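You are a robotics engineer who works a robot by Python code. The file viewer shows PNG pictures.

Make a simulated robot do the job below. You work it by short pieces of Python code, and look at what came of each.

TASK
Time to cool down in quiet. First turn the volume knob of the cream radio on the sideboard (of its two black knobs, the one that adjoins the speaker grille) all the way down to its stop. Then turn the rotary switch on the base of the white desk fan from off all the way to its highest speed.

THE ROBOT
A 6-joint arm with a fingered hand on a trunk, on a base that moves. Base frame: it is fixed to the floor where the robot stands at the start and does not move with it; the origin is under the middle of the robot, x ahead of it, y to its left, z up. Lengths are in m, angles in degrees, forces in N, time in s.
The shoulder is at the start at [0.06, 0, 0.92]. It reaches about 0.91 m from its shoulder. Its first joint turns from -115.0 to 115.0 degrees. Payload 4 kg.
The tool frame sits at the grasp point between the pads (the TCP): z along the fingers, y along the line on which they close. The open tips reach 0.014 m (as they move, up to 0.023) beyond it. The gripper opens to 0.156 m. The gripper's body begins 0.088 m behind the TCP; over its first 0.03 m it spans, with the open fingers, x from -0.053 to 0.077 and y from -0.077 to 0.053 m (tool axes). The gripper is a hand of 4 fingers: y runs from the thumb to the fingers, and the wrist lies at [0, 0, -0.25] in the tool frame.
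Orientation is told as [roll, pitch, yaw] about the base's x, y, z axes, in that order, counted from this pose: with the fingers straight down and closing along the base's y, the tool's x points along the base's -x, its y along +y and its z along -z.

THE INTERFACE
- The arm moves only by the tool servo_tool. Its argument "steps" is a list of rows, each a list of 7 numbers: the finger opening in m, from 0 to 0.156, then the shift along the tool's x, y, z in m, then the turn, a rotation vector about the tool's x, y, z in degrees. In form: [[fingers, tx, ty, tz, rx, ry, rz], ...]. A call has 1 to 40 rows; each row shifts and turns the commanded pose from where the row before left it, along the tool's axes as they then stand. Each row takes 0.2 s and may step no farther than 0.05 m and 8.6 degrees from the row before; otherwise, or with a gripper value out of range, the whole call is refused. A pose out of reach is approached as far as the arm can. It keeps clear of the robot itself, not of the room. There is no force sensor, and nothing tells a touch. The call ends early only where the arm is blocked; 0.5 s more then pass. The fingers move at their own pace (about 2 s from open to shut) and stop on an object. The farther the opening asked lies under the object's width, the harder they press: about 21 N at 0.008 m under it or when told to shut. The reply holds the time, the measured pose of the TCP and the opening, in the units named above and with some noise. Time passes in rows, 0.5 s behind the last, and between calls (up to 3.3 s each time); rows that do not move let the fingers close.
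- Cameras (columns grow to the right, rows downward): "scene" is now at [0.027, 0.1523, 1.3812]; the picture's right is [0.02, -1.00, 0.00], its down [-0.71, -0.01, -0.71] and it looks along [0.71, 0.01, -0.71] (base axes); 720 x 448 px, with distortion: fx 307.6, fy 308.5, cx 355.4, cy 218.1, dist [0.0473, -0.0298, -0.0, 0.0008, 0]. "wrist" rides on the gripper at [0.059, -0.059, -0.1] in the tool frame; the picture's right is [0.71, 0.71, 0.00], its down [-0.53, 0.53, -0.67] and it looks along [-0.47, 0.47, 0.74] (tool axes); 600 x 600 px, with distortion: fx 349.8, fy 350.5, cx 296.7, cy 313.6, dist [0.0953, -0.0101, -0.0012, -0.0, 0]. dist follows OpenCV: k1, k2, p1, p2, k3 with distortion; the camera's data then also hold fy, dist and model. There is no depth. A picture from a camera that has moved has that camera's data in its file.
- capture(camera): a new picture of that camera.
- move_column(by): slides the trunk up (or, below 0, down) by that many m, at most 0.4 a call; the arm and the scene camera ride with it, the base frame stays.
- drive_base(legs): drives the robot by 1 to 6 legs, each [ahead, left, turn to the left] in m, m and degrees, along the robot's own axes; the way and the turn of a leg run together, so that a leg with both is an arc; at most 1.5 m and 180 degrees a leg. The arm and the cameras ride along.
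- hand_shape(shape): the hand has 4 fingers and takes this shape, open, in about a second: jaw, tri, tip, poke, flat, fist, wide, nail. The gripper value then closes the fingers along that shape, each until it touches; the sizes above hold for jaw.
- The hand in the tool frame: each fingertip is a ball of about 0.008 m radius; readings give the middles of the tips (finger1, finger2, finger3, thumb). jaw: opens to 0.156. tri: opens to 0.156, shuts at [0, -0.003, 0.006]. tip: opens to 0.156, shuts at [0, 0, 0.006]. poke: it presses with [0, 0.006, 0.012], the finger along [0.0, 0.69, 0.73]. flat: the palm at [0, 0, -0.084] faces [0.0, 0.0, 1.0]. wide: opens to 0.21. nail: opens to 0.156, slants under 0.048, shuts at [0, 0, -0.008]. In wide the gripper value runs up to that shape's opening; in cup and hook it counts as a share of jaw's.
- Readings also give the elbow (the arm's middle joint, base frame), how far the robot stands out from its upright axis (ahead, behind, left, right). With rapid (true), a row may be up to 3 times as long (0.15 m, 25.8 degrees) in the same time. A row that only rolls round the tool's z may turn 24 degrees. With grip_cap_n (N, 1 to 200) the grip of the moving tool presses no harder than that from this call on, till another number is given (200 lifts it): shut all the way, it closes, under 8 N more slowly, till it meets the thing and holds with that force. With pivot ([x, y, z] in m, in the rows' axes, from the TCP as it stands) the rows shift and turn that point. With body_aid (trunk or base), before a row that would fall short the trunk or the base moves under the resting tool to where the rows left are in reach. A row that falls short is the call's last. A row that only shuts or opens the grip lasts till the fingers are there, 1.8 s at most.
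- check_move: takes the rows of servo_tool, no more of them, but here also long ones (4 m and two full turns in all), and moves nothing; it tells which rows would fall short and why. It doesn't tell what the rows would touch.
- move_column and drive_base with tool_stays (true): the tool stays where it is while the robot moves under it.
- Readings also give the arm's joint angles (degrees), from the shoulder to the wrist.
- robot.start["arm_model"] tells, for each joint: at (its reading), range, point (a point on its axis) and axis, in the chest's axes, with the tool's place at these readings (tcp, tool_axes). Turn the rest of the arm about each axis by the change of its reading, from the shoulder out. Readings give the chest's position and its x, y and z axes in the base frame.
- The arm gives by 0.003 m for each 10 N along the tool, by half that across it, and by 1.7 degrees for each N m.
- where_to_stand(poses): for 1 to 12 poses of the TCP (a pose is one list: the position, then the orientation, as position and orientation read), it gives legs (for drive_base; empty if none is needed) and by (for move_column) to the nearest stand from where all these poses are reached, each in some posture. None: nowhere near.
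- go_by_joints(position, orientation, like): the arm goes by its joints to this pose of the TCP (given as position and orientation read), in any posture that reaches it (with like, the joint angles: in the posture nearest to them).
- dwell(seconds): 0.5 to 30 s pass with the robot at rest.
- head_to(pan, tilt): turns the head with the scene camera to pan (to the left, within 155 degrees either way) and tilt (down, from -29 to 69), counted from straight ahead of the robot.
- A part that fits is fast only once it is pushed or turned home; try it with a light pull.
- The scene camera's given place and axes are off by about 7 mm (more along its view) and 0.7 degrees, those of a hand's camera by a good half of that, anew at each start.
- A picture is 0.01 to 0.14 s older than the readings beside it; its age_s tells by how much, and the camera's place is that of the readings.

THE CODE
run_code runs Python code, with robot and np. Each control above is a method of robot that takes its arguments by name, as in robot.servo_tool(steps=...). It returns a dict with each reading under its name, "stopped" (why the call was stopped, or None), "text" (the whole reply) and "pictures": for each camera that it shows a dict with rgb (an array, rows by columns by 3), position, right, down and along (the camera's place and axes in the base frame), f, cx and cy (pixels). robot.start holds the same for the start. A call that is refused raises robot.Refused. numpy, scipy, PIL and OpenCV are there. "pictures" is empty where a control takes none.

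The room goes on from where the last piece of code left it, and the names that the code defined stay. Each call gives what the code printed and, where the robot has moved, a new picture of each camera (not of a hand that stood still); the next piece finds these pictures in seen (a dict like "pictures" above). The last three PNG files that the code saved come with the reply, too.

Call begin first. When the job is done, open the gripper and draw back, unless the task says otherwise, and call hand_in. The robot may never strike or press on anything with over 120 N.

Request:
begin()

```text
The code runs in /workdir/runs/start0.
time_s: 0.0
position: [0.2623, 0.2954, 1.0681]
orientation: [0.0, 0.1, 0.0]
width: 0.156
shape: jaw
fingertips: [[0.0861, 0.0004, 0.0061], [0.0, 0.0856, 0.0061], [-0.0866, -0.0001, 0.0059], [0.0001, -0.0864, 0.0057]]
joint angles: [-55.7, -3.4, 0.0, 85.1, 0.0, 98.3, -34.3]
elbow: [0.0705, 0.0139, 1.2307]
trunk travel left (down, up): [-0.475, 0.515]
robot x, y, heading: [0.0019, 0.0006, -0.0]
stands out: [0.357, 0.322, 0.391, 0.372]
chest position: [0.0004, -0.0005, 0.9195]
chest axes: [[1.0, 0.0, 0.0], [0.0, 1.0, 0.0], [0.0, 0.0, 1.0]]
head pan, tilt: [0.9, 45.1]
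at 0 s; pictures: scene, wrist
```

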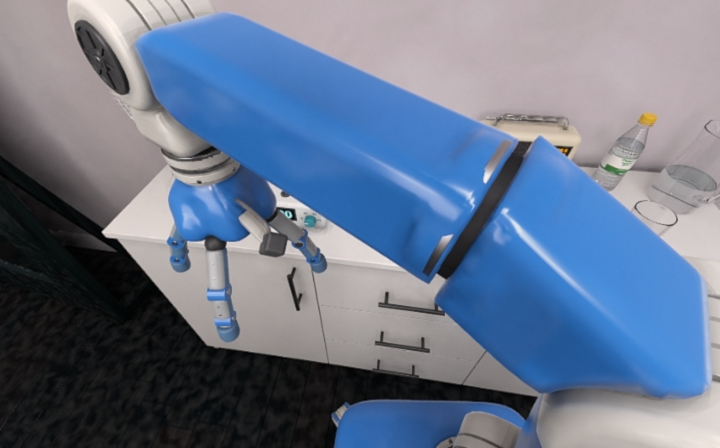

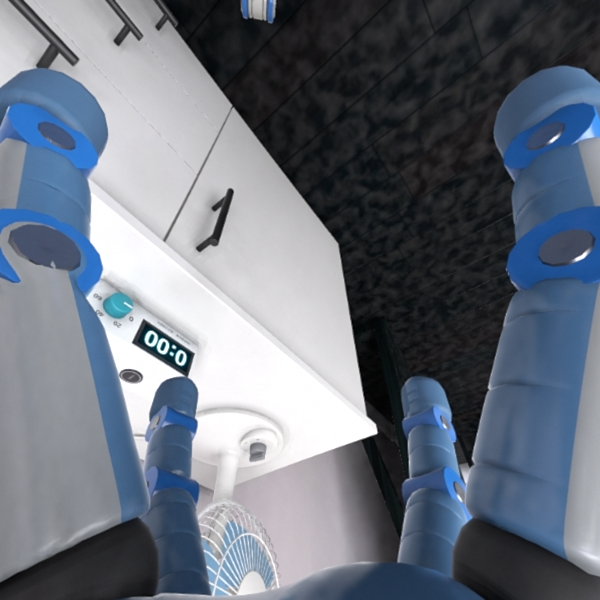

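```python
import pprint
s=robot.start
for k,v in s.items():
    if k not in('pictures','text'): print(k, v)
for c,p in s['pictures'].items():
    print(c,{k:v for k,v in p.items() if k!='rgb'})
print([m for m in dir(robot) if not m.startswith('_')])
```

```text
stopped None
time_s 0.0
position [0.2623, 0.2954, 1.0681]
orientation [0.0, 0.1, 0.0]
width 0.156
shape jaw
fingertips [[0.0861, 0.0004, 0.0061], [0.0, 0.0856, 0.0061], [-0.0866, -0.0001, 0.0059], [0.0001, -0.0864, 0.0057]]
joint angles [-55.7, -3.4, 0.0, 85.1, 0.0, 98.3, -34.3]
elbow [0.0705, 0.0139, 1.2307]
trunk travel left (down, up) [-0.475, 0.515]
robot x, y, heading [0.0019, 0.0006, -0.0]
stands out [0.357, 0.322, 0.391, 0.372]
chest position [0.0004, -0.0005, 0.9195]
chest axes [[1.0, 0.0, 0.0], [0.0, 1.0, 0.0], [0.0, 0.0, 1.0]]
head pan, tilt [0.9, 45.1]
arm_model {'at': [-55.74, -3.42, 0.0, 85.12, 0.02, 98.3, -34.27], 'range': [[-112.0, 112.0], [-18.0, 155.0], [0.0, 0.0], [2.0, 147.0], [-164.0, 164.0], [-115.0, 115.0], [-172.0, 172.0]], 'point': [[0.06, 0.0, -0.1], [0.06, 0.0, 0.0], [0.0569, -0.0046, 0.0929], [0.0701, 0.0148, 0.3118], [0.1295, 0.102, 0.3641], [0.262, 0.2965, 0.3984], [0.262, 0.2966, 0.3284]], 'axis': [[0.0, 0.0, -1.0], [-0.8265, 0.563, 0.0], [0.0, 0.0, 0.0], [-0.8265, 0.563, 0.0], [0.5571, 0.8178, 0.1444], [-0.8265, 0.5629, 0.0004], [-0.0003, 0.0003, -1.0]], 'slides': [False, False, False, False, False, False, False], 'tcp': [0.2619, 0.2966, 0.1481], 'tool_axes': [[-1.0, -0.0002, 0.0003], [-0.0002, 1.0, 0.0003], [-0.0003, 0.0003, -1.0]]}
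scene {'position': array([0.027 , 0.1523, 1.3812]), 'right': array([ 0.0161, -0.9999,  0.    ]), 'down': array([-0.7081, -0.0114, -0.706 ]), 'along': array([ 0.7059,  0.0114, -0.7082]), 'f': 307.6, 'cx': 355.4, 'cy': 218.1, 'fy': 308.5, 'dist': array([ 0.0473, -0.0298, -0.    ,  0.0008,  0.    ]), 'model': 'radial', 'age_s': 0.034}
wrist {'position': array([0.2037, 0.2379, 1.1682]), 'right': array([-7.078e-01,  7.064e-01,  1.000e-04]), 'down': array([0.5263, 0.5272, 0.6671]), 'along': array([ 0.4712,  0.4723, -0.7449]), 'f': 349.8, 'cx': 296.7, 'cy': 313.6, 'fy': 350.5, 'dist': array([ 0.0953, -0.0101, -0.0012, -0.    ,  0.    ]), 'model': 'radial', 'age_s': 0.032}
['Refused', 'start']
at 0 s; pictures: none, as the robot has not moved
```

```python
import cv2
from PIL import Image
from scipy.spatial.transform import Rotation as Rot
R0=np.diag([-1.,1,-1])
def ori2R(o): return Rot.from_euler('xyz',o,degrees=True).as_matrix()@R0
def R2ori(R): return Rot.from_matrix(R@R0.T).as_euler('xyz',degrees=True)
def K(p): return np.array([[p['f'],0,p['cx']],[0,p.get('fy',p['f']),p['cy']],[0,0,1.]])
def CR(p):
    M=np.array([p['right'],p['down'],p['along']]).T
    u,_,vt=np.linalg.svd(M); return u@vt
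def ray(p,u,v):
    x=cv2.undistortPoints(np.array([[[u,v]]],float),K(p),np.array(p['dist'],float))[0,0]
    d=CR(p)@np.array([x[0],x[1],1]); return np.array(p['position']),d/np.linalg.norm(d)
def proj(p,X):
    X=np.atleast_2d(X); Xc=(X-p['position'])@CR(p)
    return cv2.projectPoints(Xc.astype(float),np.zeros(3),np.zeros(3),K(p),np.array(p['dist'],float))[0][:,0]
def tri(obs):
    A=np.zeros((3,3));b=np.zeros(3)
    for p,u,v in obs:
        o,d=ray(p,u,v);M=np.eye(3)-np.outer(d,d);A+=M;b+=M@o
    X=np.linalg.solve(A,b)
    return X,[np.round(proj(p,X)[0]-[u,v],1) for p,u,v in obs]
def onz(p,u,v,z):
    o,d=ray(p,u,v);return o+d*(z-o[2])/d[2]
def save(p,name,box=None,sc=1):
    im=Image.fromarray(p['rgb'] if isinstance(p,dict) else p)
    if box: im=im.crop(box)
    if sc!=1: im=im.resize((int(im.width*sc),int(im.height*sc)),Image.BICUBIC)
    im.save(name)
def cap(c): return robot.capture(camera=c)['pictures'][c]
P={}
for i,(pan,tilt) in enumerate([(40,25),(-50,30),(100,35)]):
    r=robot.head_to(pan=pan,tilt=tilt)
    P['h%d'%i]=cap('scene'); save(P['h%d'%i],'h%d.png'%i)
print(r['text'])
r=robot.head_to(pan=0,tilt=35)
```

```text
time_s: 6.2
position: [0.2623, 0.2954, 1.0681]
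orientation: [0.0, 0.1, 0.0]
width: 0.156
shape: jaw
fingertips: [[0.0861, 0.0004, 0.0061], [0.0, 0.0856, 0.0061], [-0.0866, -0.0001, 0.0059], [0.0001, -0.0864, 0.0057]]
joint angles: [-55.7, -3.4, 0.0, 85.1, 0.0, 98.3, -34.3]
elbow: [0.0705, 0.0139, 1.2307]
trunk travel left (down, up): [-0.475, 0.515]
robot x, y, heading: [0.0019, 0.0006, -0.0]
stands out: [0.357, 0.322, 0.391, 0.372]
chest position: [0.0004, -0.0005, 0.9195]
chest axes: [[1.0, 0.0, 0.0], [0.0, 1.0, 0.0], [0.0, 0.0, 1.0]]
head pan, tilt: [99.9, 35.0]
at 8 s; pictures: scene, wrist, h0.png, h1.png, h2.png
```

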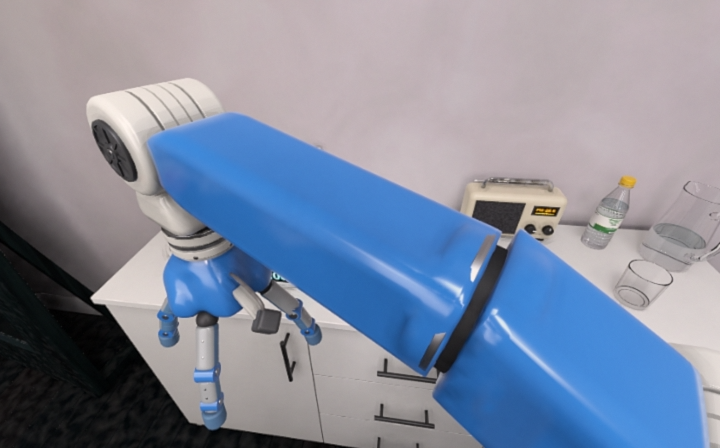

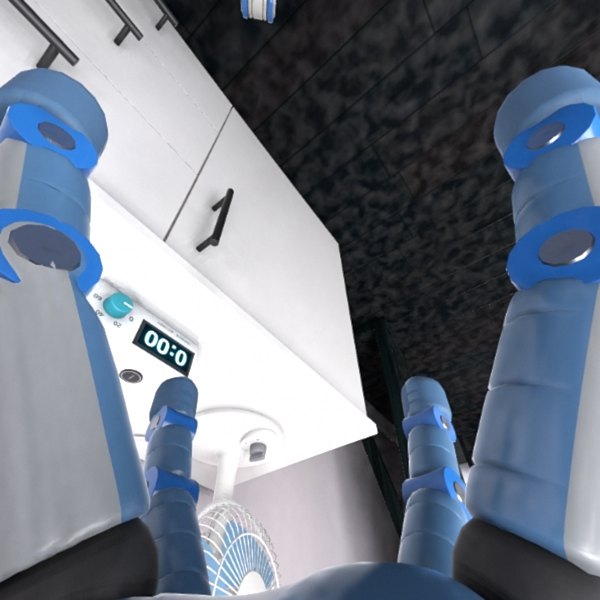

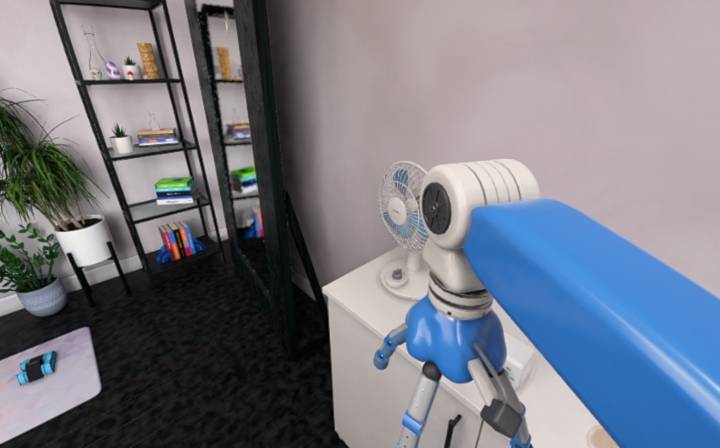

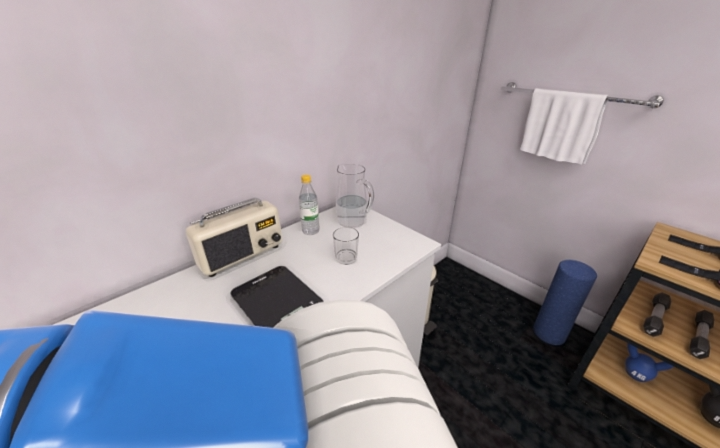

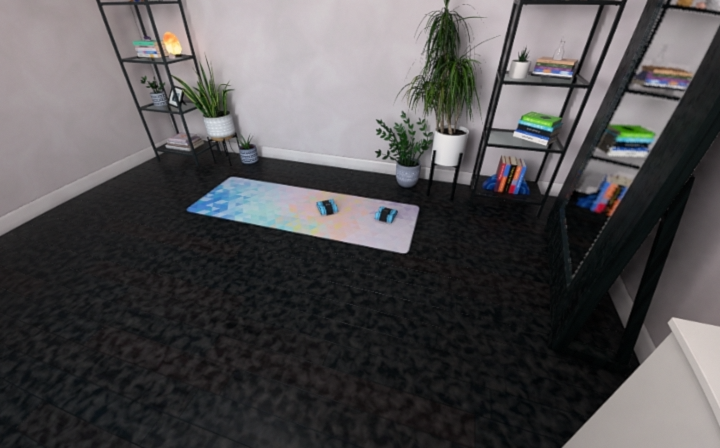

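```python
S0=robot.start['pictures']['scene'];W0=robot.start['pictures']['wrist']
P['s1']=seen['scene']
print('corner',tri([(S0,103,233),(W0,377,431),(P['h0'],323,289),(P['s1'],91,299)]))
print('fan knob',tri([(W0,258,452),(P['h0'],397,274)]))
print('vol',tri([(P['s1'],531,229),(P['h1'],263,243)]))
print('tune',tri([(P['s1'],548,231),(P['h1'],276,237)]))
for k in P: print(k,P[k]['position'])
save(P['h1'],'a.png',(170,160,400,340),4)
save(P['h0'],'b.png',(340,150,480,310),5)
save(W0,'c.png',(180,380,320,520),5)
```

```text
corner (array([0.5297505 , 0.77538384, 0.81928527]), [array([-0.5, -1. ]), array([-1.2,  0.9]), array([-0.5,  2.1]), array([-0.8, -0.5])])
fan knob (array([0.69243441, 0.62177681, 0.85912355]), [array([-2.7,  2. ]), array([-1.5,  1.1])])
vol (array([ 0.74966322, -0.35602256,  0.85139698]), [array([-0.1,  1.5]), array([-0.6, -1.2])])
tune (array([ 0.75743327, -0.41179071,  0.84055952]), [array([-0.1,  0.9]), array([-0.3, -0.7])])
h0 [0.0162 0.2148 1.4143]
h1 [0.0026 0.0761 1.4057]
h2 [-0.0764  0.2442  1.3973]
s1 [0.0347 0.1508 1.3972]
at 8 s; pictures: a.png, b.png, c.png
```

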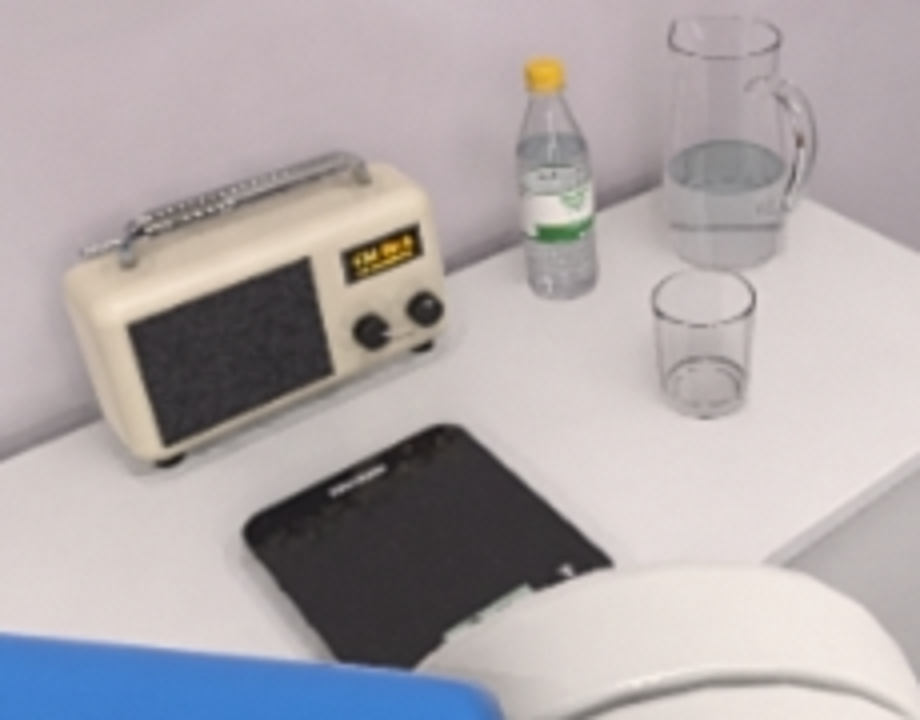

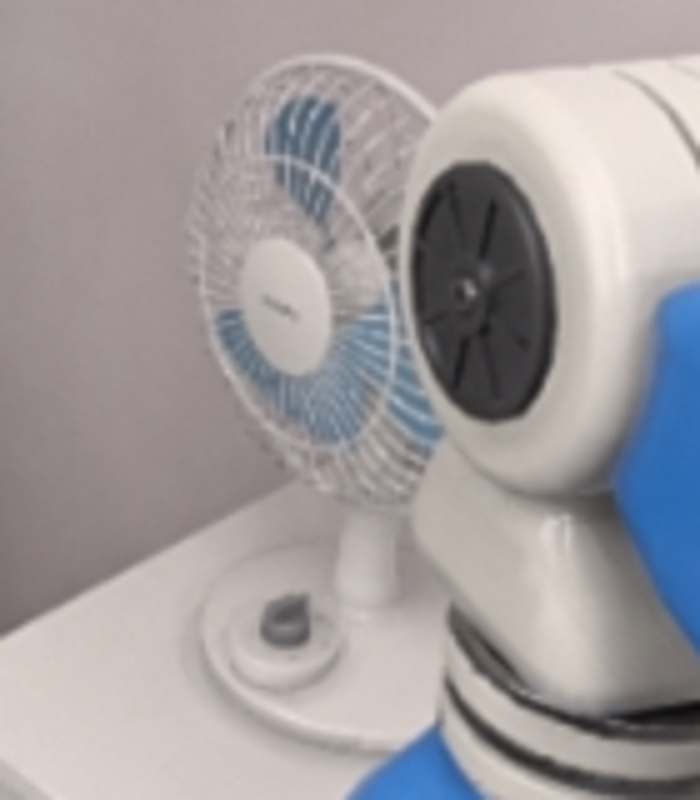

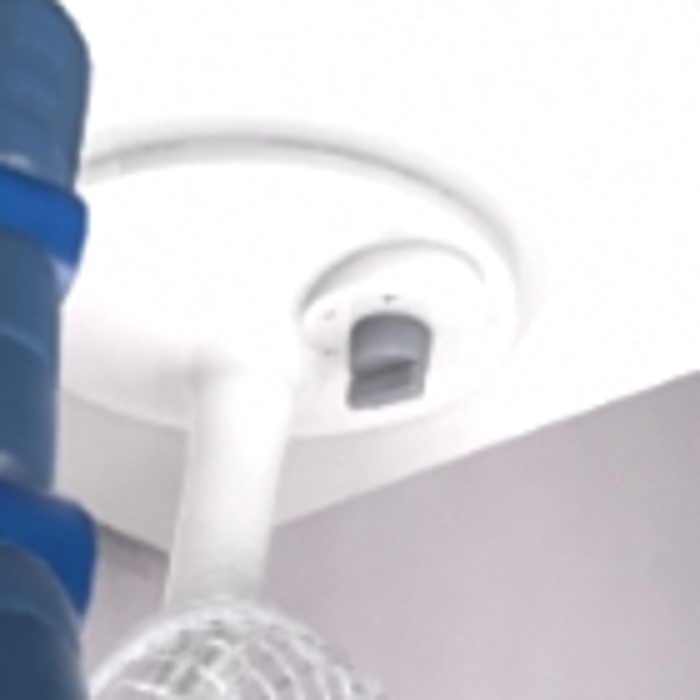

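```python
from scipy.optimize import least_squares
AM=robot.start['arm_model']
def fk(q,chest=None,pts=False):
    T=np.eye(4);out=[]
    for i in range(7):
        a=np.array(AM['axis'][i]);p=np.array(AM['point'][i])
        out.append(T[:3,:3]@p+T[:3,3])
        if np.linalg.norm(a)<.5: continue
        R=Rot.from_rotvec(a/np.linalg.norm(a)*np.radians(q[i]-AM['at'][i])).as_matrix()
        M=np.eye(4);M[:3,:3]=R;M[:3,3]=p-R@p;T=T@M
    pos=T[:3,:3]@np.array(AM['tcp'])+T[:3,3];R=T[:3,:3]@np.array(AM['tool_axes']).T
    if chest is None: chest=(np.array(ST['chest position']),np.array(ST['chest axes']).T)
    c,C=chest
    if pts: return [C@o+c for o in out]
    return C@pos+c,C@R
def ik(pos,R,q0,chest=None):
    idx=[0,1,3,4,5,6];rg=np.array(AM['range'])[idx]
    def full(x):
        q=np.zeros(7);q[idx]=x;return q
    def f(x):
        p,Rr=fk(full(x),chest);return np.r_[(p-pos)*5,Rot.from_matrix(Rr@R.T).as_rotvec()]
    s=least_squares(f,np.clip(np.array(q0,float)[idx],rg[:,0]+.01,rg[:,1]-.01),bounds=(rg[:,0],rg[:,1]))
    return full(s.x).round(1),round(float(np.linalg.norm(s.fun)),4)
ST=dict(r)
def upd(r):
    global ST
    ST=dict(r)
    if r.get('stopped'): print('STOPPED',r['stopped'])
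    return r
def pose(): return np.array(ST['position']),ori2R(ST['orientation'])
def show():
    print({k:ST[k] for k in['time_s','position','orientation','width','joint angles','chest position','robot x, y, heading']})
def toolR(yaw,pitch,roll):
    # z: heading yaw, pitched down; roll 0: camera straight on top; roll + = clockwise as seen from behind the hand
    y,p=np.radians([yaw,pitch]);z=np.array([np.cos(y)*np.cos(p),np.sin(y)*np.cos(p),-np.sin(p)])
    rt=np.array([np.sin(y),-np.cos(y),0]);up=np.cross(rt,z)
    x=(rt+up)/2**.5;yy=(rt-up)/2**.5
    return np.array([x,yy,z]).T@Rot.from_euler('z',roll,degrees=True).as_matrix()
print(fk(ST['joint angles']),pose())
Rv=toolR(0,10,0);print(np.linalg.det(Rv),R2ori(Rv))
for pos in [(0.55,-0.33,1.0),(0.5,-0.3,1.05),(0.74,-0.36,0.87)]:
  for q0 in [(30,30,0,100,90,40,0),(30,30,0,100,-90,-40,0),(30,30,0,100,90,40,-120),(30,30,0,100,-90,-40,120)]:
    print(pos,ik(np.array(pos),Rv,q0))
```

```text
(array([0.26263982, 0.29600013, 1.06759369]), array([[-1.00000006e+00,  2.48799496e-05, -1.44512536e-05],
       [ 2.49684186e-05,  1.00000006e+00,  1.05554283e-04],
       [ 1.45138888e-05,  1.05493921e-04, -1.00000008e+00]])) (array([0.2623, 0.2954, 1.0681]), array([[-0.99999848,  0.        , -0.00174533],
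       [ 0.        ,  1.        ,  0.        ],
       [ 0.00174533,  0.        , -0.99999848]]))
0.9999999999999997 [-75.99805783  44.13602946  99.85107612]
(0.55, -0.33, 1.0) (array([ 53.6,  12.4,   0. , 112.7, 103.8,  54.7,   8.8]), 0.0)
(0.55, -0.33, 1.0) (array([  53.6,   12.4,    0. ,  112.7,  -76.2,  -54.7, -171.2]), 0.0)
(0.55, -0.33, 1.0) (array([ 53.6,  12.4,   0. , 112.7, 103.8,  54.7,   8.8]), 0.0)
(0.55, -0.33, 1.0) (array([ 51.8,  12.6,   0. , 118.7, -62.6, -55.9, 172. ]), 0.1507)
(0.5, -0.3, 1.05) (array([ 57.2,  -0.8,   0. , 119.6,  97.2,  56.6,  16.9]), 0.0)
(0.5, -0.3, 1.05) (array([  57.2,   -0.8,    0. ,  119.6,  -82.7,  -56.5, -163.1]), 0.0)
(0.5, -0.3, 1.05) (array([ 57.2,  -0.8,   0. , 119.6,  97.2,  56.6,  16.9]), 0.0)
(0.5, -0.3, 1.05) (array([ 5.430e+01, -1.000e-01,  0.000e+00,  1.284e+02, -6.290e+01,
       -5.750e+01,  1.720e+02]), 0.2263)
(0.74, -0.36, 0.87) (array([ 39.7,  49.7,   0. ,  76.9, 116.4,  44.6,   2. ]), 0.0)
(0.74, -0.36, 0.87) (array([  40.1,   50.2,    0. ,   74.3,  -68.9,  -44.2, -172. ]), 0.044)
(0.74, -0.36, 0.87) (array([ 39.7,  49.7,   0. ,  76.9, 116.4,  44.6,   2. ]), 0.0)
(0.74, -0.36, 0.87) (array([ 38.6,  48.9,   0. ,  80.8, -54.8, -45.2, 172. ]), 0.0758)
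at 8 s; pictures: none, as the robot has not moved
```

```python
from scipy.spatial.transform import Slerp
def path(p0,Ra,p1,Rb,v=0.03,w=6):
    n=int(max(1,np.ceil(np.linalg.norm(np.array(p1)-p0)/v),np.ceil(np.degrees(Rot.from_matrix(Ra.T@Rb).magnitude())/w)))
    sl=Slerp([0,1],Rot.from_matrix([Ra,Rb]))
    return [(p0+(np.array(p1)-p0)*t,sl(t).as_matrix()) for t in np.arange(1,n+1)/n]
def rows_of(ps,g,start=None):
    p,R=start or pose();rows=[]
    for p1,R1 in ps:
        rows.append([float(g)]+list(map(float,R.T@(p1-p)))+list(map(float,Rot.from_matrix(R.T@R1).as_rotvec(degrees=True))));p,R=p1,R1
    return rows
def sim(ps,every=1,q=None,chest=None):
    q=q if q is not None else ST['joint angles']
    for i,(p,R) in enumerate(ps):
        q,e=ik(p,R,q,chest)
        if i%every==0 or i==len(ps)-1: print(i,p.round(3),q,e)
    return q
G=0.156
def run(ps,g=None,**kw):
    global G
    if g is not None: G=g
    rows=rows_of(ps,G)
    for i in range(0,len(rows),40):
        r=upd(robot.servo_tool(steps=rows[i:i+40],**kw))
        if r['stopped']: print(r['text']);break
    return r
def plan(wps,v=0.03,w=6):
    p,R=pose();ps=[]
    for p1,R1 in wps:
        ps+=path(p,R,np.array(p1,float),R1,v,w);p,R=np.array(p1,float),R1
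    return ps
def go(p,R,g=None,v=0.03,w=6,**kw):
    r=run(plan([(p,R)],v,w),g,**kw);show();return r
np.set_printoptions(suppress=True,precision=4,linewidth=150)
ps=plan([((0.45,0.05,1.07),toolR(10,70,0)),((0.55,-0.33,1.03),toolR(0,10,0))])
sim(ps,3)
print(R2ori(toolR(0,90,0)),R2ori(toolR(0,90,45)),R2ori(toolR(0,90,-135)))
```

```text
0 [0.27  0.286 1.068] [-54.4  -3.8   0.   85.4  -0.9  98.9 -41.4] 0.0
3 [0.292 0.256 1.068] [-50.8  -5.1   0.   86.9  -4.1  99.2 -62.7] 0.0
6 [0.315 0.227 1.069] [-47.1  -7.    0.   88.9  -7.3  98.  -84.1] 0.0
9 [0.337 0.197 1.069] [ -42.8   -9.3    0.    91.4   -9.9   95.4 -105.8] 0.0
12 [0.36  0.168 1.069] [ -37.6  -11.7    0.    94.1  -11.4   91.7 -128.1] 0.0
15 [0.382 0.138 1.069] [ -31.3  -13.8    0.    96.4  -11.2   87.2 -151.4] 0.0
18 [0.405 0.109 1.07 ] [ -25.8  -15.3    0.    98.4  -11.1   82.6 -172. ] 0.0444
21 [0.427 0.079 1.07 ] [ -30.4  -18.     0.   104.6  -22.1   76.2 -172. ] 0.3207
24 [0.45 0.05 1.07] [ -33.1  -18.     0.   110.5  -33.7   69.5 -172. ] 0.5831
27 [ 0.471 -0.031  1.061] [ -20.2  -18.     0.   117.8  -44.    53.6 -172. ] 0.6003
30 [ 0.493 -0.113  1.053] [  26.7  -18.     0.   113.3 -150.   -48.6  -91. ] 0.0248
33 [ 0.514 -0.194  1.044] [  40.3  -12.6    0.   117.6 -120.4  -42.5 -124. ] 0.0
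36 [ 0.536 -0.276  1.036] [  49.6   -0.3    0.   115.2  -92.7  -47.3 -152.9] 0.0
38 [ 0.55 -0.33  1.03] [  53.6    9.9    0.   110.5  -79.6  -53.7 -165.5] 0.0
[  0.   0. 135.] [ 0.  0. 90.] [  0.   0. -90.]
at 8 s; pictures: none, as the robot has not moved
```

```python
def jsim(q1,n=8):
    q0=np.array(ST['joint angles'])
    for t in np.linspace(0,1,n+1):
        p,R=fk(q0+(np.array(q1)-q0)*t);print(round(t,2),p.round(3),R[:,2].round(2))
pv=np.array((0.52,-0.30,1.06));Rv=toolR(0,5,0)
q1,e=ik(pv,Rv,(50,0,0,110,100,55,10));print(q1,e);jsim(q1)
r=upd(robot.go_by_joints(position=pv.tolist(),orientation=R2ori(Rv).tolist(),like=q1.tolist()));show()
```

```text
[ 54.9   1.8   0.  118.8 104.9  57.5  11.6] 0.0
0.0 [0.263 0.296 1.068] [-0.  0. -1.]
0.12 [0.297 0.288 1.045] [-0.15  0.17 -0.97]
0.25 [0.342 0.275 1.034] [-0.2   0.39 -0.9 ]
0.38 [0.399 0.248 1.034] [-0.12  0.62 -0.78]
0.5 [0.464 0.196 1.042] [ 0.09  0.78 -0.63]
0.62 [0.525 0.112 1.053] [ 0.37  0.81 -0.46]
0.75 [ 0.566 -0.005  1.063] [ 0.67  0.67 -0.3 ]
0.88 [ 0.569 -0.149  1.066] [ 0.9   0.39 -0.17]
1.0 [ 0.52 -0.3   1.06] [ 1.   -0.   -0.09]
{'time_s': 12.8, 'position': [0.5206, -0.3007, 1.0599], 'orientation': [-82.9, 45.0, 94.9], 'width': 0.156, 'joint angles': [54.9, 1.8, 0.0, 118.8, 105.0, 57.3, 11.4], 'chest position': [0.0004, -0.0004, 0.9195], 'robot x, y, heading': [0.0019, 0.0006, -0.0]}
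at 13 s; pictures: scene, wrist
```

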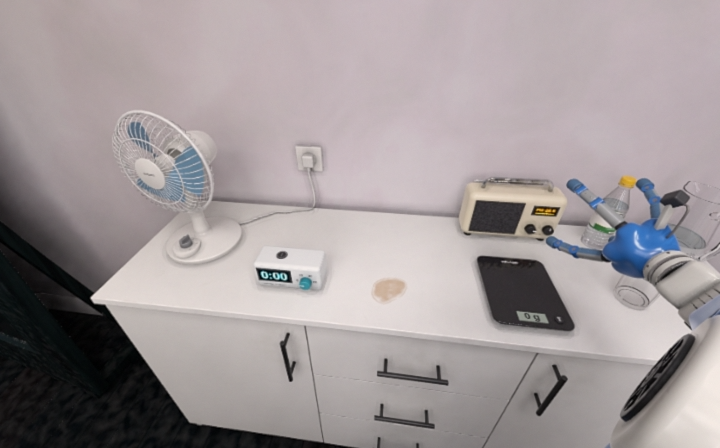

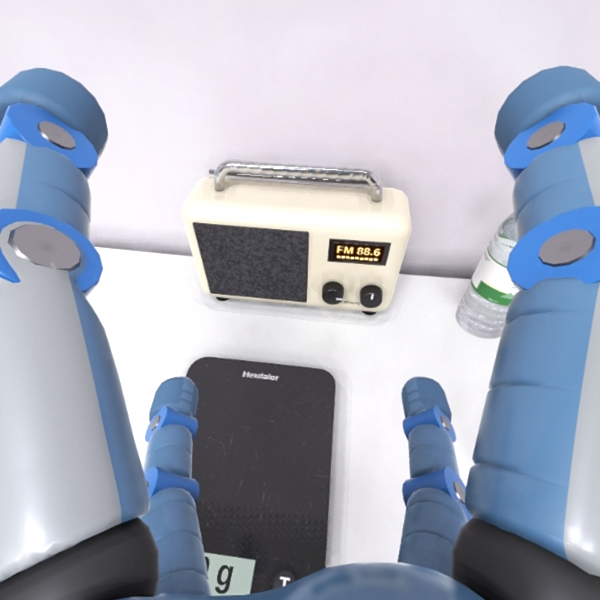

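```python
P['w1']=seen['wrist'];P['s2']=seen['scene']
save(P['w1'],'a.png',(290,220,410,330),8)
save(P['s2'],'b.png',(450,165,580,250),8)
save(P['s2'],'c.png',(150,200,260,275),9)
```

```text
at 13 s; pictures: a.png, b.png, c.png
```

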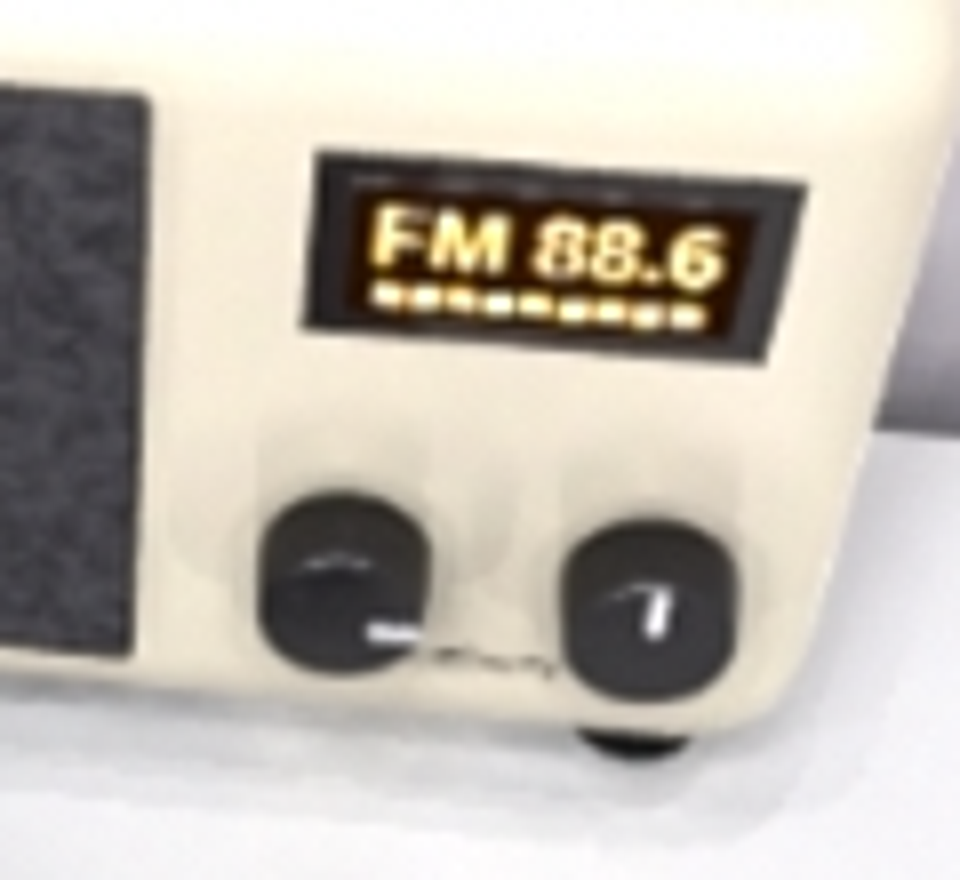

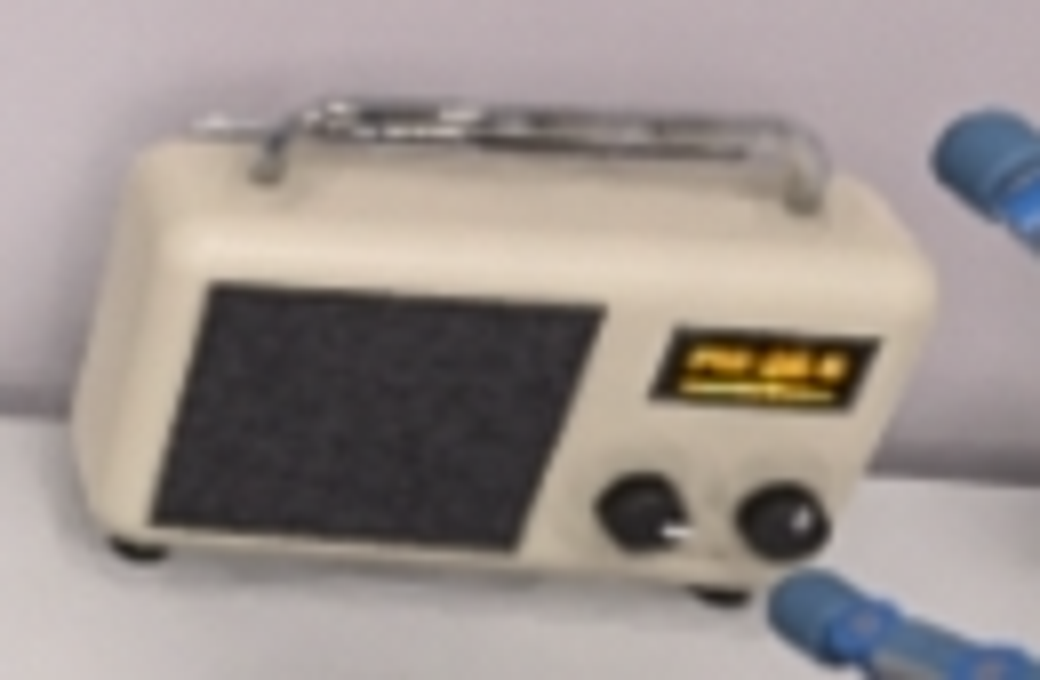

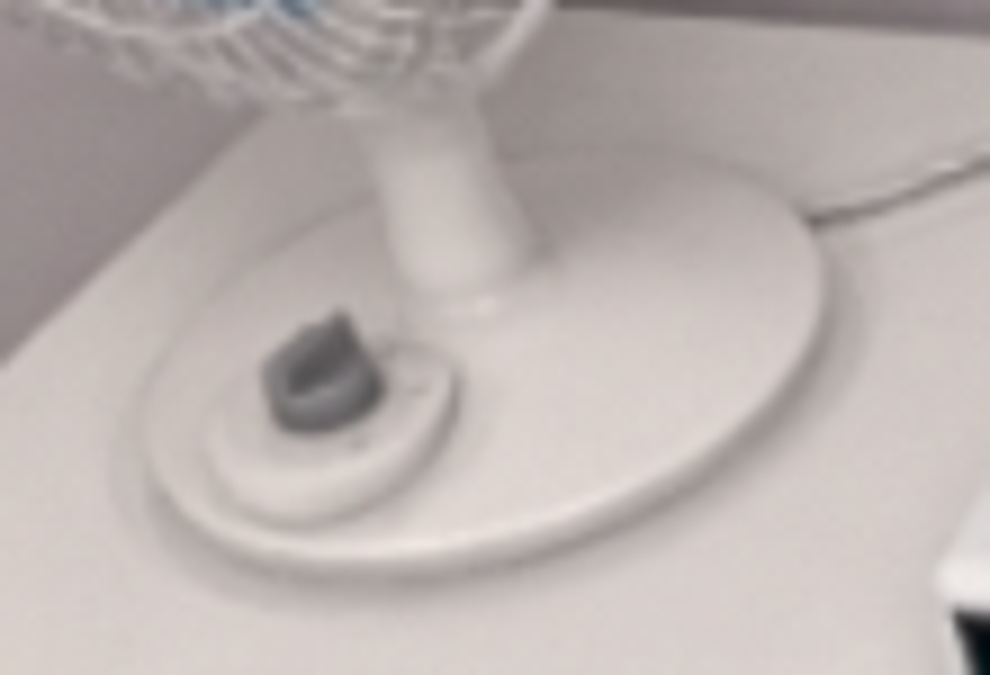

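```python
f=lambda p,box,sc,u,v:(p,box[0]+u/sc-.5,box[1]+v/sc-.5)
bw=(290,220);bs=(450,165)
for n,a,b in [('disp TL',(316,150),(676,326)),('disp TR',(808,185),(884,339)),('disp BL',(302,328),(649,399)),('disp BR',(766,364),(850,412)),('gr TR',(150,94),(607,306)),('gr BR',(133,658),(517,553)),('vol mark',(393,632),(677,532)),('tun mark',(657,614),(802,519))]:
    print(n,tri([f(P['w1'],bw,8,*a),f(P['s2'],bs,8,*b)]))
go((0.62,-0.35,0.98),toolR(0,5,0));P['w2']=cap('wrist')
go((0.63,-0.27,0.97),toolR(-15,5,0));P['w3']=cap('wrist')
save(P['w2'],'a.png');save(P['w3'],'b.png')
```

```text
disp TL (array([ 0.7463, -0.3361,  0.9342]), [array([-0.2, -4.5]), array([0.1, 1.7])])
disp TR (array([ 0.7351, -0.3991,  0.936 ]), [array([-0.3, -4.6]), array([0.2, 1.7])])
disp BL (array([ 0.7441, -0.3358,  0.9058]), [array([-0.5, -4.1]), array([0.3, 1.6])])
disp BR (array([ 0.7341, -0.3986,  0.9072]), [array([-0.7, -4.2]), array([0.5, 1.7])])
gr TR (array([ 0.752 , -0.314 ,  0.9388]), [array([-0.2, -4.3]), array([0.1, 1.6])])
gr BR (array([ 0.7474, -0.3132,  0.8364]), [array([-0.8, -3.2]), array([0.5, 1.4])])
vol mark (array([ 0.7245, -0.3504,  0.8641]), [array([-0.8, -3.2]), array([0.5, 1.3])])
tun mark (array([ 0.7175, -0.3861,  0.8748]), [array([-1. , -3.5]), array([0.6, 1.4])])
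{'time_s': 14.2, 'position': [0.6196, -0.3489, 0.981], 'orientation': [-83.1, 44.8, 95.0], 'width': 0.156, 'joint angles': [48.3, 25.5, 0.0, 101.6, 113.9, 54.6, 2.1], 'chest position': [-0.0001, -0.0001, 0.9195], 'robot x, y, heading': [0.0019, 0.0006, -0.0]}
{'time_s': 15.4, 'position': [0.6306, -0.2692, 0.9689], 'orientation': [-82.6, 44.8, 80.2], 'width': 0.156, 'joint angles': [31.8, 14.5, 0.0, 120.0, 154.6, 41.8, -27.2], 'chest position': [0.0004, -0.0003, 0.9195], 'robot x, y, heading': [0.0019, 0.0006, -0.0]}
at 15 s; pictures: scene, wrist, a.png, b.png
```

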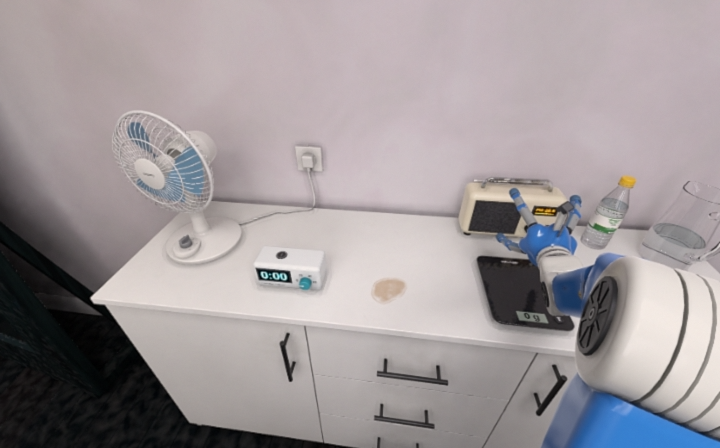

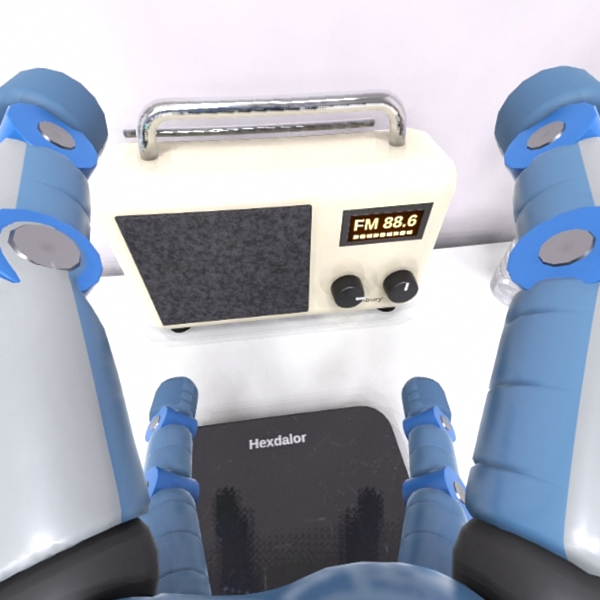

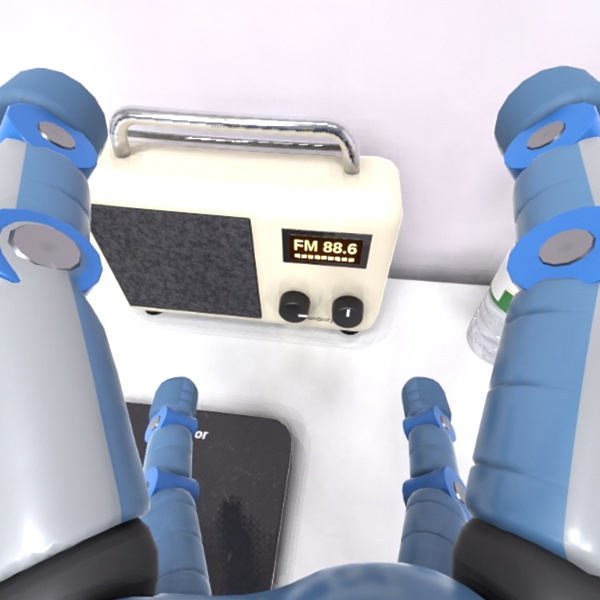

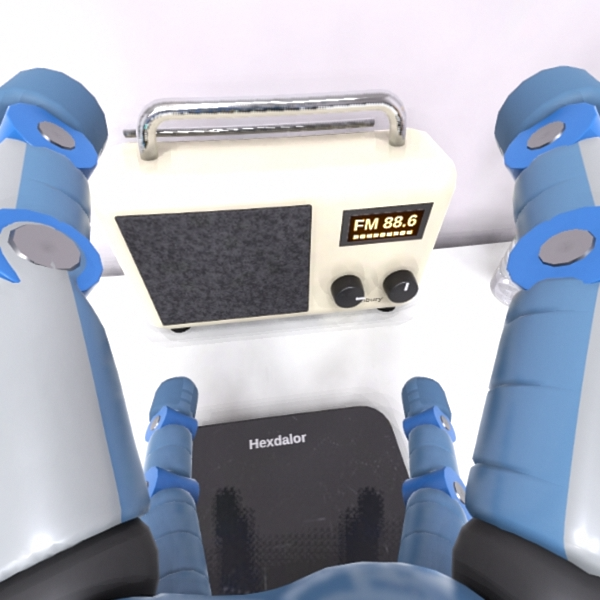

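```python
def wcap(name):
    r=robot.capture(camera='wrist');p=r['pictures']['wrist'];P[name]=p;return p
go((0.63,-0.33,0.97),toolR(-10,15,-70));wcap('w4')
go((0.62,-0.33,0.96),toolR(-10,15,60));wcap('w5')
go((0.64,-0.335,0.93),toolR(-10,5,0));wcap('w6')
save(P['w4'],'a.png');save(P['w5'],'b.png')
```

```text
{'time_s': 18.3, 'position': [0.6284, -0.331, 0.9703], 'orientation': [58.0, 61.4, -128.6], 'width': 0.156, 'joint angles': [41.2, 18.2, 0.0, 106.6, 117.6, 34.7, -66.0], 'chest position': [0.0003, -0.0003, 0.9195], 'robot x, y, heading': [0.0019, 0.0006, -0.0]}
{'time_s': 23.2, 'position': [0.6204, -0.3285, 0.9607], 'orientation': [-74.2, -14.2, 75.7], 'width': 0.156, 'joint angles': [41.6, 17.6, 0.0, 108.9, 119.1, 35.0, 61.6], 'chest position': [0.0005, -0.0003, 0.9195], 'robot x, y, heading': [0.0019, 0.0006, -0.0]}
{'time_s': 25.7, 'position': [0.6392, -0.3369, 0.9291], 'orientation': [-83.2, 44.8, 85.1], 'width': 0.156, 'joint angles': [41.4, 27.7, 0.0, 108.6, 136.6, 49.7, -16.5], 'chest position': [0.0005, -0.0006, 0.9195], 'robot x, y, heading': [0.0019, 0.0006, -0.0]}
at 26 s; pictures: scene, wrist, a.png, b.png
```

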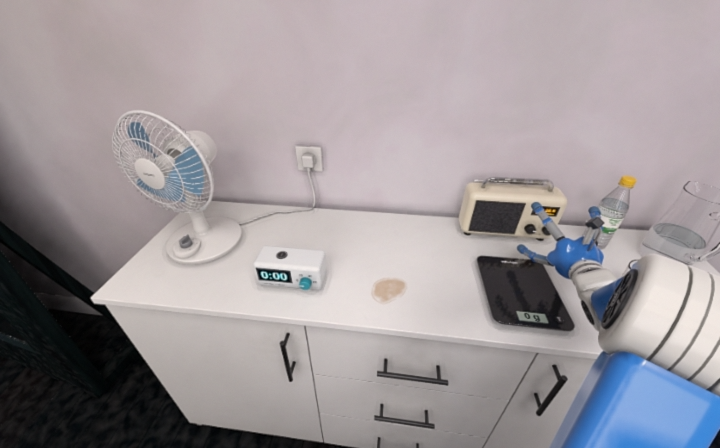

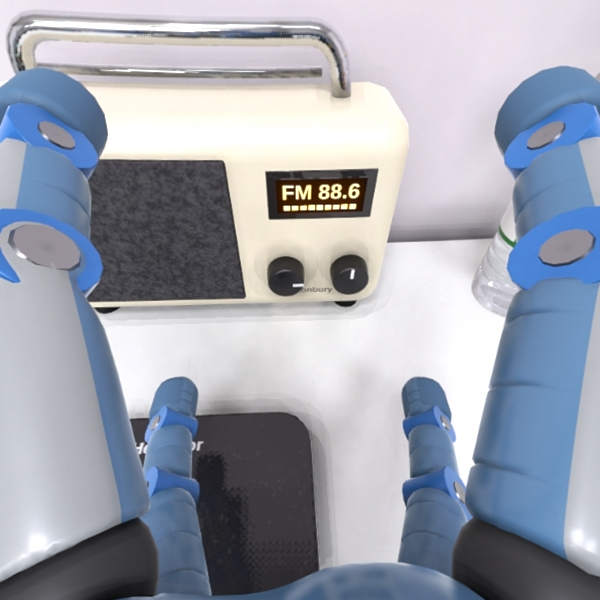

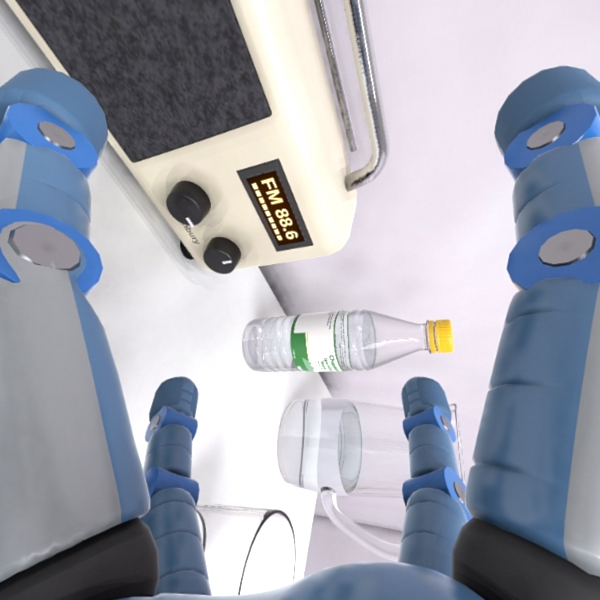

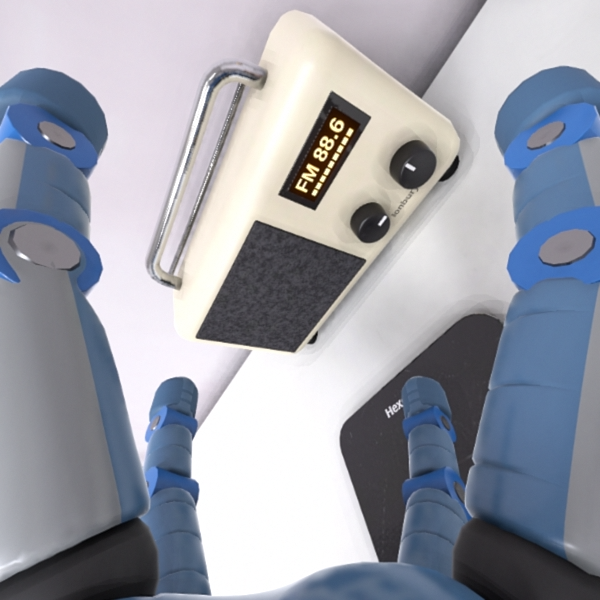

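```python
F={
'w1':dict(dTL=(329,238.3),dTR=(390.5,242.6),dBL=(327.3,260.5),dBR=(385.3,265),gTR=(308.3,231.3),gBR=(306.1,301.8),vm=(338.6,298.5),tm=(371.6,296.3),gTL=(192,223),gBL=(211,293)),
'w2':dict(dTL=(282,228),dTR=(373,235),dBL=(283,261),dBR=(366,268),gTR=(250,218),gBR=(261,318),vm=(302,316),tm=(348,313),gBL=(131,305)),
'w3':dict(dTL=(343,210),dTR=(433,203),dBL=(340,246),dBR=(422,239),gTR=(311,205),gBR=(308,311),vm=(360,298),tm=(406,286),gTL=(115,216),gBL=(163,325)),
'w4':dict(dTL=(278,158),dTR=(314,245),dBL=(237,170),dBR=(277,251),gTR=(272,115),gBR=(133,162),vm=(188,222),tm=(227,261)),
'w5':dict(dTL=(279,195),dTR=(331,91),dBL=(315,210),dBR=(371,117),gTR=(255,221),gBR=(366,260),vm=(382,221),tm=(410,167),gTL=(195,338),gBL=(294,352)),
'w6':dict(dTL=(266,171),dTR=(378,168),dBL=(269,219),dBR=(370,216),gTR=(224,160),gBR=(245,298),vm=(298,285),tm=(352,274)),
}
def refine(p,k,uv):
    g=cv2.cvtColor(p['rgb'],cv2.COLOR_RGB2GRAY)
    if k in('vm','tm'):
        u,v=map(int,np.round(uv));w=g[v-7:v+8,u-7:u+8].astype(float)
        m=(w>150).astype(np.uint8);n,l=cv2.connectedComponents(m,connectivity=4)
        ys,xs=np.nonzero(m);i=np.argmin((ys-7)**2+(xs-7)**2);mm=l==l[ys[i],xs[i]]
        if mm.sum()>70 or mm[0].any() or mm[-1].any() or mm[:,0].any() or mm[:,-1].any(): return np.array(uv,float)
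        ys,xs=np.nonzero(mm);return np.array([xs.mean()+u-7,ys.mean()+v-7])
    c=cv2.cornerSubPix(g,np.array([[uv]],np.float32),(3,3),(-1,-1),(3,40,0.01))[0,0]
    return c.astype(float)
FR={n:{k:refine(P[n],k,uv) for k,uv in d.items()} for n,d in F.items()}
def corr(p,x):
    q=dict(p);C=CR(p);C2=C@Rot.from_rotvec(np.radians(x[3:6])).as_matrix()
    q['position']=np.array(p['position'])+C@(np.array(x[:3])*1e-3);q['right'],q['down'],q['along']=C2.T;return q
def bundle(FR):
    keys=sorted({k for d in FR.values() for k in d});names=list(FR)
    X0=[tri([(P[n],*FR[n][k]) for n in FR if k in FR[n]])[0] for k in keys]
    def res(x):
        o=list(x[:3]/2.5)+list(x[3:6]/0.3);X=x[6+6*len(names):].reshape(-1,3)
        for i,n in enumerate(names):
            e=x[6+6*i:12+6*i];o+=list(e[:3]/0.3)+list(e[3:]/0.07)
            q=corr(P[n],x[:6]+e)
            for k,uv in FR[n].items(): o+=list((proj(q,X[keys.index(k)])[0]-uv)/0.5)
        return np.array(o)
    s=least_squares(res,np.r_[np.zeros(6+6*len(names)),np.ravel(X0)],loss='soft_l1',x_scale='jac')
    print('mount',s.x[:6],'rms',np.sqrt(np.mean(s.fun**2)))
    return s.x[:6],dict(zip(keys,s.x[6+6*len(names):].reshape(-1,3)))
MX,X=bundle(FR)
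for k,v in X.items(): print(k,v)
d=X['gTR']-X['gTL'];print(np.degrees(np.arctan2(d[0],-d[1])));d=X['gBR']-X['gBL'];print(np.degrees(np.arctan2(d[0],-d[1])));d=X['dTR']-X['dTL'];print(np.degrees(np.arctan2(d[0],-d[1])))
save(P['w6'],'a.png',(240,230,400,330),6)
```

```text
mount [-0.7786 -5.5189 -1.3417 -0.1047  0.0158  0.1849] rms 0.4770535050324487
dBL [ 0.7525 -0.3362  0.8993]
dBR [ 0.7434 -0.4013  0.8995]
dTL [ 0.7526 -0.3362  0.9301]
dTR [ 0.7435 -0.4013  0.9303]
gBL [ 0.7717 -0.1857  0.8303]
gBR [ 0.7556 -0.3133  0.8293]
gTL [ 0.7729 -0.1854  0.9361]
gTR [ 0.7554 -0.3132  0.9365]
tm [ 0.7281 -0.3894  0.8653]
vm [ 0.7334 -0.3521  0.8561]
-7.772179825623498
-7.217201503849803
-7.937875307388175
at 26 s; pictures: a.png
```

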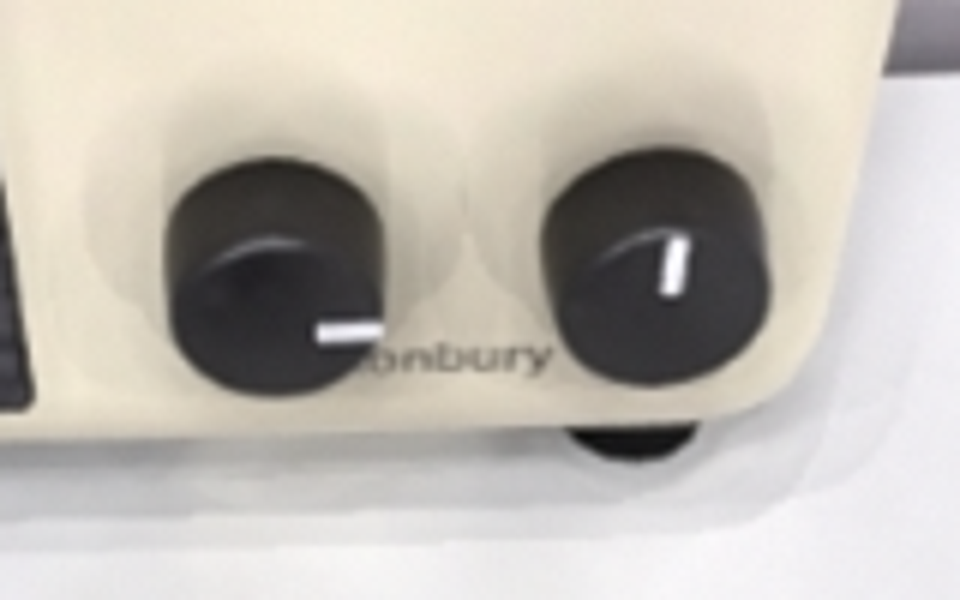

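```python
C=lambda n: corr(P[n] if isinstance(n,str) else n,MX)
yawR=-7.7
nR=np.array([np.cos(np.radians(yawR)),np.sin(np.radians(yawR)),0]);rR=np.array([nR[1],-nR[0],0]);up=np.array([0,0,1.])
def onplane(p,u,v,X0,n):
    o,d=ray(p,u,v);return o+d*((X0-o)@n)/(d@n)
print('depths',{k:round((v-X['vm'])@nR,4) for k,v in X.items()})
pts=[onplane(*f(C('w6'),(240,230),6,u,v),X['vm'],nR) for u,v in [(270,236),(275,396),(172,312),(384,315),(205,375),(345,375),(200,262),(345,256)]]
A=np.array([[(p-X['vm'])@rR,(p-X['vm'])@up] for p in pts])
s=least_squares(lambda x:np.linalg.norm(A-x[:2],axis=1)-x[2],[0,0,.01]);print(s.x,s.fun)
KV=X['vm']+s.x[0]*rR+s.x[1]*up;print('KV',KV)
def circ(c,a,b,r): return np.array([c+r*(np.cos(t)*a+np.sin(t)*b) for t in np.linspace(0,2*np.pi,40)])
def overlay(p,curves,ctr,half=50,sc=5):
    c=proj(p,ctr)[0].astype(int);x0,y0=c-half
    im=np.array(Image.fromarray(p['rgb']).crop((x0,y0,x0+2*half,y0+2*half)).resize((2*half*sc,)*2,Image.BICUBIC))
    for cv in curves:
        uv=(proj(p,cv)-[x0,y0]+.5)*sc;cv2.polylines(im,[uv.round().astype(np.int32)],False,(255,0,0),1)
    return im
cs=[circ(KV,rR,up,s.x[2]),circ(KV+nR*0.017,rR,up,s.x[2])]
save(np.hstack([overlay(C(n),cs,KV,40) for n in('w4','w5','w6')]),'a.png')
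print('Hexdalor H',tri([(C('w1'),243,374),(C('w3'),250,445),(C('w5'),388,414)]))
print('Hexdalor r',tri([(C('w1'),279,378),(C('w3'),307,436),(C('w2'),208,434),(C('w6'),203,443)]))
print('cap',tri([(C('w4'),452,336),(P['s2'],628,179),(P['h1'],306,177)]))
for uv in [(634,296),(598,240),(668,255),(480,259),(540,262),(574,329),(495,322),(307,324),(540,352)]: print(uv,onz(P['s2'],*uv,0.81))
print('foot',onplane(C('w6'),346,306,X['gBR']+nR*0.008,nR))
```

```text
depths {'dBL': np.float64(0.0168), 'dBR': np.float64(0.0165), 'dTL': np.float64(0.0169), 'dTR': np.float64(0.0166), 'gBL': np.float64(0.0157), 'gBR': np.float64(0.0168), 'gTL': np.float64(0.0168), 'gTR': np.float64(0.0166), 'tm': np.float64(-0.0002), 'vm': np.float64(0.0)}
[-0.0075  0.0021  0.0125] [ 0.0001  0.0001 -0.0001  0.0001  0.     -0.0002  0.     -0.0001]
KV [ 0.7344 -0.3446  0.8582]
Hexdalor H (array([ 0.6511, -0.2404,  0.8193]), [array([ 0.1, -0.2]), array([-0.1,  0.6]), array([-0. , -0.2])])
Hexdalor r (array([ 0.6459, -0.2807,  0.8198]), [array([-0.3, -0.8]), array([0. , 1.1]), array([1.2, 0. ]), array([-0.6,  0.4])])
cap (array([ 0.7474, -0.5499,  1.0144]), [array([-1.5,  1.3]), array([1. , 1.2]), array([-1.3, -1.1])])
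(634, 296) [ 0.545  -0.5197  0.81  ]
(598, 240) [ 0.7576 -0.5687  0.81  ]
(668, 255) [ 0.6914 -0.722   0.81  ]
(480, 259) [ 0.6736 -0.1953  0.81  ]
(540, 262) [ 0.6626 -0.3532  0.81  ]
(574, 329) [ 0.453  -0.3234  0.81  ]
(495, 322) [ 0.4693 -0.16    0.81  ]
(307, 324) [0.4626 0.2581 0.81  ]
(540, 352) [ 0.3988 -0.224   0.81  ]
foot [ 0.7521 -0.3988  0.807 ]
at 26 s; pictures: a.png
```

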